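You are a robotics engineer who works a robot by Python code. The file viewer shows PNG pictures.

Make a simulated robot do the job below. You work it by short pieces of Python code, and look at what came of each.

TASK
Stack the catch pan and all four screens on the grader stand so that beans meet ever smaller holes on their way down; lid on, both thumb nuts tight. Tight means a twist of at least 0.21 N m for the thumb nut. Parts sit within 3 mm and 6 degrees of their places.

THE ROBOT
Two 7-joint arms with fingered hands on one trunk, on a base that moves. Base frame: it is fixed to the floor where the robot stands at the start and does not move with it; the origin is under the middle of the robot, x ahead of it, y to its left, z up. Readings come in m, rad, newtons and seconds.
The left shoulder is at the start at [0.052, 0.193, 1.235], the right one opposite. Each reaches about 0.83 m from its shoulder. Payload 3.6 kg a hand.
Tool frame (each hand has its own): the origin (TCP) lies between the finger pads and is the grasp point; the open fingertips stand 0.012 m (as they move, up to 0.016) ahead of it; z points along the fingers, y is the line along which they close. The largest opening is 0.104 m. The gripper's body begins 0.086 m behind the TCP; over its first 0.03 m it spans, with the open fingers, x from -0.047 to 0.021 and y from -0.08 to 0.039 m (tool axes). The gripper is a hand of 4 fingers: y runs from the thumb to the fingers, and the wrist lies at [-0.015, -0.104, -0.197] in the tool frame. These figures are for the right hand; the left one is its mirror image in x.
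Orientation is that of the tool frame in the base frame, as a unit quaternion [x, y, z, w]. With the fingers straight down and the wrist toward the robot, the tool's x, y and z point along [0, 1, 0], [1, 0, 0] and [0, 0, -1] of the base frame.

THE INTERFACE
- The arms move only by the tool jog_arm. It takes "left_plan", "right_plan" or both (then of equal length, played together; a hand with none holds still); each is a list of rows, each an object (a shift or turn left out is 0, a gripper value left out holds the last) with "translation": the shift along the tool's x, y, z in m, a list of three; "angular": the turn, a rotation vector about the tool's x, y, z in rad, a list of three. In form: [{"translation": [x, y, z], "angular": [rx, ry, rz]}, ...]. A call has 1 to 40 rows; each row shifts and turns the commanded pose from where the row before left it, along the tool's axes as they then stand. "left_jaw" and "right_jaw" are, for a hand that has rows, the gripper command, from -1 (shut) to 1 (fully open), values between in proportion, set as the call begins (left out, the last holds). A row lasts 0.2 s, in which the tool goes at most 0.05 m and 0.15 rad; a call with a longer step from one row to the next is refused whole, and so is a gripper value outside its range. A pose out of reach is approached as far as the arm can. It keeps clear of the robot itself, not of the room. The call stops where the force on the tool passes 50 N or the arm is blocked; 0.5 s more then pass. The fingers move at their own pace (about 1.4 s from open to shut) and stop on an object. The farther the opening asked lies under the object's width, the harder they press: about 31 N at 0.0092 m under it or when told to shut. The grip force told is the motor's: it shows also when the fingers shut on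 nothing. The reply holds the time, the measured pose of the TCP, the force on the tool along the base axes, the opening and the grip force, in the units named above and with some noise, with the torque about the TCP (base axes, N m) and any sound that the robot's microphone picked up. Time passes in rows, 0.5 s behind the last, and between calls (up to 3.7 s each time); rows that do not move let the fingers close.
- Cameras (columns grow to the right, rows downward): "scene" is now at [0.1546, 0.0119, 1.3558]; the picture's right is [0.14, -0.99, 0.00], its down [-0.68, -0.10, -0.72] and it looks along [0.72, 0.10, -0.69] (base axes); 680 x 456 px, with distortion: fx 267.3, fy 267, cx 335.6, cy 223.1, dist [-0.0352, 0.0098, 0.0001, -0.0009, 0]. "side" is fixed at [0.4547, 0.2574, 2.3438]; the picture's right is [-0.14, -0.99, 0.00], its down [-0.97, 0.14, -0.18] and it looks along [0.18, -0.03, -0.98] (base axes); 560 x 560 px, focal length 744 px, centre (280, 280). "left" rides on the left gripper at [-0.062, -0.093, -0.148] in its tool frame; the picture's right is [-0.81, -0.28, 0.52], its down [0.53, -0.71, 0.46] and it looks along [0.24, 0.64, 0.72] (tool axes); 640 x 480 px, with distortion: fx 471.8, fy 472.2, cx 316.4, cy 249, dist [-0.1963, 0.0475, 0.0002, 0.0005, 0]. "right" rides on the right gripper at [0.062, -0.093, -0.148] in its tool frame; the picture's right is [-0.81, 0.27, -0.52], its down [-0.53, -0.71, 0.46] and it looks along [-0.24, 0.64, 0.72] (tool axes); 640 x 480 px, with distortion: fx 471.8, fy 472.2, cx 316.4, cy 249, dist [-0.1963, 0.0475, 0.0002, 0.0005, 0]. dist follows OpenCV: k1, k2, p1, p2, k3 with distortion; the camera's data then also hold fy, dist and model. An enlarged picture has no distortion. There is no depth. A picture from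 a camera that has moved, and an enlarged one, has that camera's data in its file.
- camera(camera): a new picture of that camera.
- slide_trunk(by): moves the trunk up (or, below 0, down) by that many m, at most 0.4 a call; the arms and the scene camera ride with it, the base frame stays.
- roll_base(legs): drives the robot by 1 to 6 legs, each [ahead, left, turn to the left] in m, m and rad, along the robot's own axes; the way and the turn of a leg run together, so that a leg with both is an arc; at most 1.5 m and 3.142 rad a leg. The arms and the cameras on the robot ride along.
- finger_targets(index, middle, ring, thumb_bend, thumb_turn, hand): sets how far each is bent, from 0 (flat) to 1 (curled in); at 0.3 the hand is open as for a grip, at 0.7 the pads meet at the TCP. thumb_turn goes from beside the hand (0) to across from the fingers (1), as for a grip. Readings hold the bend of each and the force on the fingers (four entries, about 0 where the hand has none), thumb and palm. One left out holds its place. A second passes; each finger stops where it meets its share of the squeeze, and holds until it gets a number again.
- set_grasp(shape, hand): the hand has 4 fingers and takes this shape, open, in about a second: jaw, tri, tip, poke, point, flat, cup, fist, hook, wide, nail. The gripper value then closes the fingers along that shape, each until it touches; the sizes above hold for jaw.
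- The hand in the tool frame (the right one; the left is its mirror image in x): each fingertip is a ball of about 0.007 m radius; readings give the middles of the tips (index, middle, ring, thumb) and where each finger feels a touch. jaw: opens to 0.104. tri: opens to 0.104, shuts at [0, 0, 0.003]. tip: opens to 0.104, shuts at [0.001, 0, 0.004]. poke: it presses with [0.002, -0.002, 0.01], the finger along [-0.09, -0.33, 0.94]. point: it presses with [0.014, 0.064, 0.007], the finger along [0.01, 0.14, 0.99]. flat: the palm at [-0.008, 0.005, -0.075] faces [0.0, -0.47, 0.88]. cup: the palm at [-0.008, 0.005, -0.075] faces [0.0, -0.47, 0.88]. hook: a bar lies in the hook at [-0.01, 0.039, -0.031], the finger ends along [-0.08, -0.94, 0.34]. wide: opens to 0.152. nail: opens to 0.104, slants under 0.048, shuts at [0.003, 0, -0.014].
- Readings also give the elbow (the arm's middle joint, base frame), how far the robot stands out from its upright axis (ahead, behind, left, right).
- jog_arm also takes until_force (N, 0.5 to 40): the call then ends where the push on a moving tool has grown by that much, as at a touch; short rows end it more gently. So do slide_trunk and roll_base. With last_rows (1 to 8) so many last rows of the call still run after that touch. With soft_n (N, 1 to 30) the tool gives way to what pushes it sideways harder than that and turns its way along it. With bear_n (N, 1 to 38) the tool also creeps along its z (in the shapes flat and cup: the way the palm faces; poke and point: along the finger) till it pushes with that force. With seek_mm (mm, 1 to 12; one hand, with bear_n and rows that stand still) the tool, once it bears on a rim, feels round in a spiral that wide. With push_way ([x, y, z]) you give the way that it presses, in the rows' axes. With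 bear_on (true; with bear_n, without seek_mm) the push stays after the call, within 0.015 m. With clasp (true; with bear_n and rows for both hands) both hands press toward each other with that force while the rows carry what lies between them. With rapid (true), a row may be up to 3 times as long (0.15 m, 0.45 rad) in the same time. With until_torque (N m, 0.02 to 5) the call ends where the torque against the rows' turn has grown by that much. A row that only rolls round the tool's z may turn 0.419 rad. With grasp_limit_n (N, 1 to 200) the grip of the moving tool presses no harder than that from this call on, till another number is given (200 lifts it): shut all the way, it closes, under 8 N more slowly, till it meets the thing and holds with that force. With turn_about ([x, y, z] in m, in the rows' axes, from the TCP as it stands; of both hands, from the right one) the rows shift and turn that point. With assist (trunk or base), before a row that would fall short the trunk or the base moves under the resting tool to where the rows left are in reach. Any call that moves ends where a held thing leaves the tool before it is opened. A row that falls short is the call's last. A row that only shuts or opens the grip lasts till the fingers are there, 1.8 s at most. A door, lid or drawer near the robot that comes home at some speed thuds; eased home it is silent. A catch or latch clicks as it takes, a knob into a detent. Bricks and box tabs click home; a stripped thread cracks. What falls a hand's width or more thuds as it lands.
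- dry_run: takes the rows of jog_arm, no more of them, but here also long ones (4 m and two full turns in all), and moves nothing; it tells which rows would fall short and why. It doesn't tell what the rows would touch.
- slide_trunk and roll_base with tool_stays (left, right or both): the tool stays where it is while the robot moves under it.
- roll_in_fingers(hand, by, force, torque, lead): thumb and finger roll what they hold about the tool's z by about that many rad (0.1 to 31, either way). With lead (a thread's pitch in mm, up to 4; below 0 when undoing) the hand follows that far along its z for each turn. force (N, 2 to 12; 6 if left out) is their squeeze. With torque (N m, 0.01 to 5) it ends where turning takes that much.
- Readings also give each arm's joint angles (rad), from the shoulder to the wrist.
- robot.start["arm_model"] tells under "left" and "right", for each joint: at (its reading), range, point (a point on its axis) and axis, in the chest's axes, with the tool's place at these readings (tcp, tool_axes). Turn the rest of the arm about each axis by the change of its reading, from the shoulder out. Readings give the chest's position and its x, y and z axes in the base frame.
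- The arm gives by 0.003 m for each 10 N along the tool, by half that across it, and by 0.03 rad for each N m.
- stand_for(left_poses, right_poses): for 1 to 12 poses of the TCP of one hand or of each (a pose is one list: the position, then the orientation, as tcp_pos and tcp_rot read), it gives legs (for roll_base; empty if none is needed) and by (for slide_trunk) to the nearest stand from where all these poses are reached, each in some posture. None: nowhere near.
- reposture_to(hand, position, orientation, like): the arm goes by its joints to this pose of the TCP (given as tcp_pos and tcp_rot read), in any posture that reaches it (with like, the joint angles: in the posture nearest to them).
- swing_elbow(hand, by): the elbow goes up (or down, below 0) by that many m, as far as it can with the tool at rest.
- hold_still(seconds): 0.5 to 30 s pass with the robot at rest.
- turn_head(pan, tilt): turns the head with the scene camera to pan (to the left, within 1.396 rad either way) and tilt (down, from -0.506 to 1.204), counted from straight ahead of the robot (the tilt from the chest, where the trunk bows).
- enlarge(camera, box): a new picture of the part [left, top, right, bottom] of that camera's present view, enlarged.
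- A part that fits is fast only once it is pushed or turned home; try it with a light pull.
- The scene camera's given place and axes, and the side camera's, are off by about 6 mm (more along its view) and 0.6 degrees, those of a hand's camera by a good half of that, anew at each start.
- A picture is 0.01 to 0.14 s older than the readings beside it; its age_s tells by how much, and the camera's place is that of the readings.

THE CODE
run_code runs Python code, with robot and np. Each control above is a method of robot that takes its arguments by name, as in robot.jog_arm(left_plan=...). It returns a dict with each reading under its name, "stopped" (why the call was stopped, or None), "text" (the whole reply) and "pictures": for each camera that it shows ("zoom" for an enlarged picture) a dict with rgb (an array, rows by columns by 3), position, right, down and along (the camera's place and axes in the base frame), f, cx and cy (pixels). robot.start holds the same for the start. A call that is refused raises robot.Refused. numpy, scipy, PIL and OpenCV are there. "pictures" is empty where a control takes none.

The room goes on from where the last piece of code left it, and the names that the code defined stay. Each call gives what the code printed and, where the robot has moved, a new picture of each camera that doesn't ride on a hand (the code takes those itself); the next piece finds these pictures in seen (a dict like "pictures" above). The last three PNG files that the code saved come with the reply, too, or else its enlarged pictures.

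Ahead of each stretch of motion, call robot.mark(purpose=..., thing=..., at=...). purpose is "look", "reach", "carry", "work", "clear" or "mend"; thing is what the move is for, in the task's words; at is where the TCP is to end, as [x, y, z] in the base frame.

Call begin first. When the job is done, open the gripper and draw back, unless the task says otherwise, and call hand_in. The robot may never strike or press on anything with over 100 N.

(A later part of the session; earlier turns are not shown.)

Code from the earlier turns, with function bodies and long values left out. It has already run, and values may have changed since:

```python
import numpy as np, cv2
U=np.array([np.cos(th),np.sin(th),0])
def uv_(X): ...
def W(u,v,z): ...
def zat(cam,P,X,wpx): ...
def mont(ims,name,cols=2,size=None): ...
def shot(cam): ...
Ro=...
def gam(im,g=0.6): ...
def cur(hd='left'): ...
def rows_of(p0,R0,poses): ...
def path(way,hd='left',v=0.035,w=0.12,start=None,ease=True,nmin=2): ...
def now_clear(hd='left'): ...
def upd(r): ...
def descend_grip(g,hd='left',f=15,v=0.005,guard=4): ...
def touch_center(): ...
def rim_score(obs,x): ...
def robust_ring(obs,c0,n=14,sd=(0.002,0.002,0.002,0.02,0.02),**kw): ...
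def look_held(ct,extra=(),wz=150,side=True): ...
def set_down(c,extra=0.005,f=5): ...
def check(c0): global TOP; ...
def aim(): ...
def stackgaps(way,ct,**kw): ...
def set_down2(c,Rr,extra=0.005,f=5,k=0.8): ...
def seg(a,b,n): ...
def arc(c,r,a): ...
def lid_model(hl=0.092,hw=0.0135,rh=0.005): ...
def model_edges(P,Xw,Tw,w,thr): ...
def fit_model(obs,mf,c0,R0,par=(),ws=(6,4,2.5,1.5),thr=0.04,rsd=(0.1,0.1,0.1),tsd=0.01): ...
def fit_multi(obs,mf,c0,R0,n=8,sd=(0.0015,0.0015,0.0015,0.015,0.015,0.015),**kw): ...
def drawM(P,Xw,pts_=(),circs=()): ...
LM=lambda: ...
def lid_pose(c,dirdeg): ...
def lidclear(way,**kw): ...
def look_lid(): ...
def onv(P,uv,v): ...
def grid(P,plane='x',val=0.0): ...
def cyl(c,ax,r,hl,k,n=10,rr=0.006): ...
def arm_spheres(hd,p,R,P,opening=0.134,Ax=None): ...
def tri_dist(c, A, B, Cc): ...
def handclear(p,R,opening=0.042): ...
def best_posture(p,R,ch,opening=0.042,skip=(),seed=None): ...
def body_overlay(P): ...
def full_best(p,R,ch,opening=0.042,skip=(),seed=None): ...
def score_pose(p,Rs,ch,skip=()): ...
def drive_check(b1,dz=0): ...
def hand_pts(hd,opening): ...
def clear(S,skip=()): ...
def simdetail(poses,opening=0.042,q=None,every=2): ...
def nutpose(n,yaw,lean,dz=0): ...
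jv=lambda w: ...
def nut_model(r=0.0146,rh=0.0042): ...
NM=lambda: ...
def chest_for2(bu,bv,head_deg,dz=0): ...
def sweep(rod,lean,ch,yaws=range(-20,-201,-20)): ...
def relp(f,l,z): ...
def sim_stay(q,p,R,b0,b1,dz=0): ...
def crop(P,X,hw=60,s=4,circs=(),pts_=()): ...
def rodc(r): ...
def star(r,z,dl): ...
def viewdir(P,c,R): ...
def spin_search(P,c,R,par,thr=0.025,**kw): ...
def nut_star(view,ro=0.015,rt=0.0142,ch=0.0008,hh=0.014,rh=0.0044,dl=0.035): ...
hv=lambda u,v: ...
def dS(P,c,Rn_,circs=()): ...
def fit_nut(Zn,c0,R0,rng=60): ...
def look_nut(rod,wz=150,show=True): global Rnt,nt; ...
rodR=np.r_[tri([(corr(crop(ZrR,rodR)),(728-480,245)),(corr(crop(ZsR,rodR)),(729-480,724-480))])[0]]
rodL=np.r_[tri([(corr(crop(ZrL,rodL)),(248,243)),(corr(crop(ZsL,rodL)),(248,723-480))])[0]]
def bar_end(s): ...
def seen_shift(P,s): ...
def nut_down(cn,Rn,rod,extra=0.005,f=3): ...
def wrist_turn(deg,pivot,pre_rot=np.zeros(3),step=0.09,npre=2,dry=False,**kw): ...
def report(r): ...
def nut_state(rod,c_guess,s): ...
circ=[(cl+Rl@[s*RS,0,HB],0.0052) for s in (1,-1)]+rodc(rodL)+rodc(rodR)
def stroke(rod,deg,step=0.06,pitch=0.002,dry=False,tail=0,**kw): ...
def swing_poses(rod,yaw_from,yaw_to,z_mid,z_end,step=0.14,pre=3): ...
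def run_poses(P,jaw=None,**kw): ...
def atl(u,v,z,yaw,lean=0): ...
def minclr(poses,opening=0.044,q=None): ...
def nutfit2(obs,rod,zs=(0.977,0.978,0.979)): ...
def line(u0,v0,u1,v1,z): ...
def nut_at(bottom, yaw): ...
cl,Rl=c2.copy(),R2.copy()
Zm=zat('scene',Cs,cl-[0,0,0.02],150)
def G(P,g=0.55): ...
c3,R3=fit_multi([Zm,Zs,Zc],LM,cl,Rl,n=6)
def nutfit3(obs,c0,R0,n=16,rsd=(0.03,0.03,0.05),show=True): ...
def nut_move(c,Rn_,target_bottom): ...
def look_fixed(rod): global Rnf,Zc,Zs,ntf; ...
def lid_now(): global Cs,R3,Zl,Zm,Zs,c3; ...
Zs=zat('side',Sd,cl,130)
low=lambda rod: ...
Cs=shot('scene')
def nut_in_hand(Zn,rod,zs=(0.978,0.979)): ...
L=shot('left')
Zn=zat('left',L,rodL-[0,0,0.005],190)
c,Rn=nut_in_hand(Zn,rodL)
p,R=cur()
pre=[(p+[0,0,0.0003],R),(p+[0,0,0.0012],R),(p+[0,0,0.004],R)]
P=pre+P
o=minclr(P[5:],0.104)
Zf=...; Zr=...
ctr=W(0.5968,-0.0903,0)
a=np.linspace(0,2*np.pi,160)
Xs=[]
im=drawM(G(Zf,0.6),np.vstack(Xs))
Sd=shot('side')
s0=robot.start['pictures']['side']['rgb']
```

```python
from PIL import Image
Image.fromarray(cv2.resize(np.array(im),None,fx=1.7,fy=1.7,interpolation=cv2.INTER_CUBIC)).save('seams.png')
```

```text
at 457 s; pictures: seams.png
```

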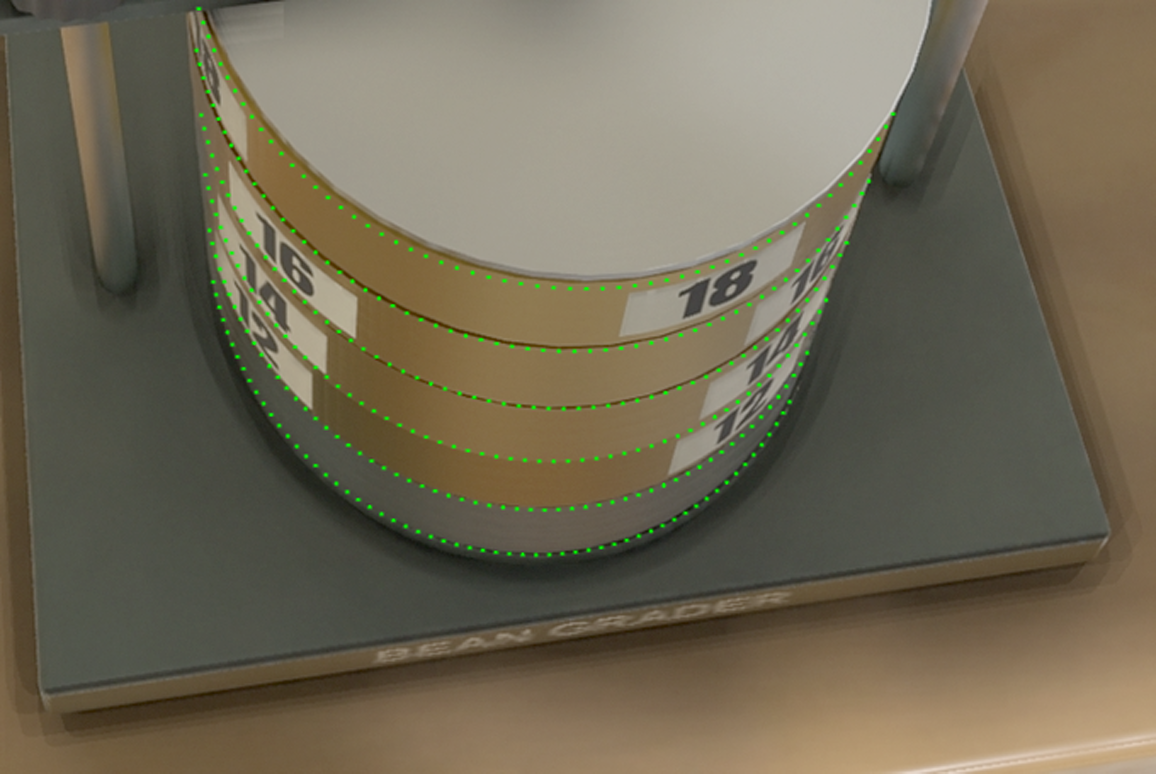

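Request:
hand_in()

```text
Handed in.
```

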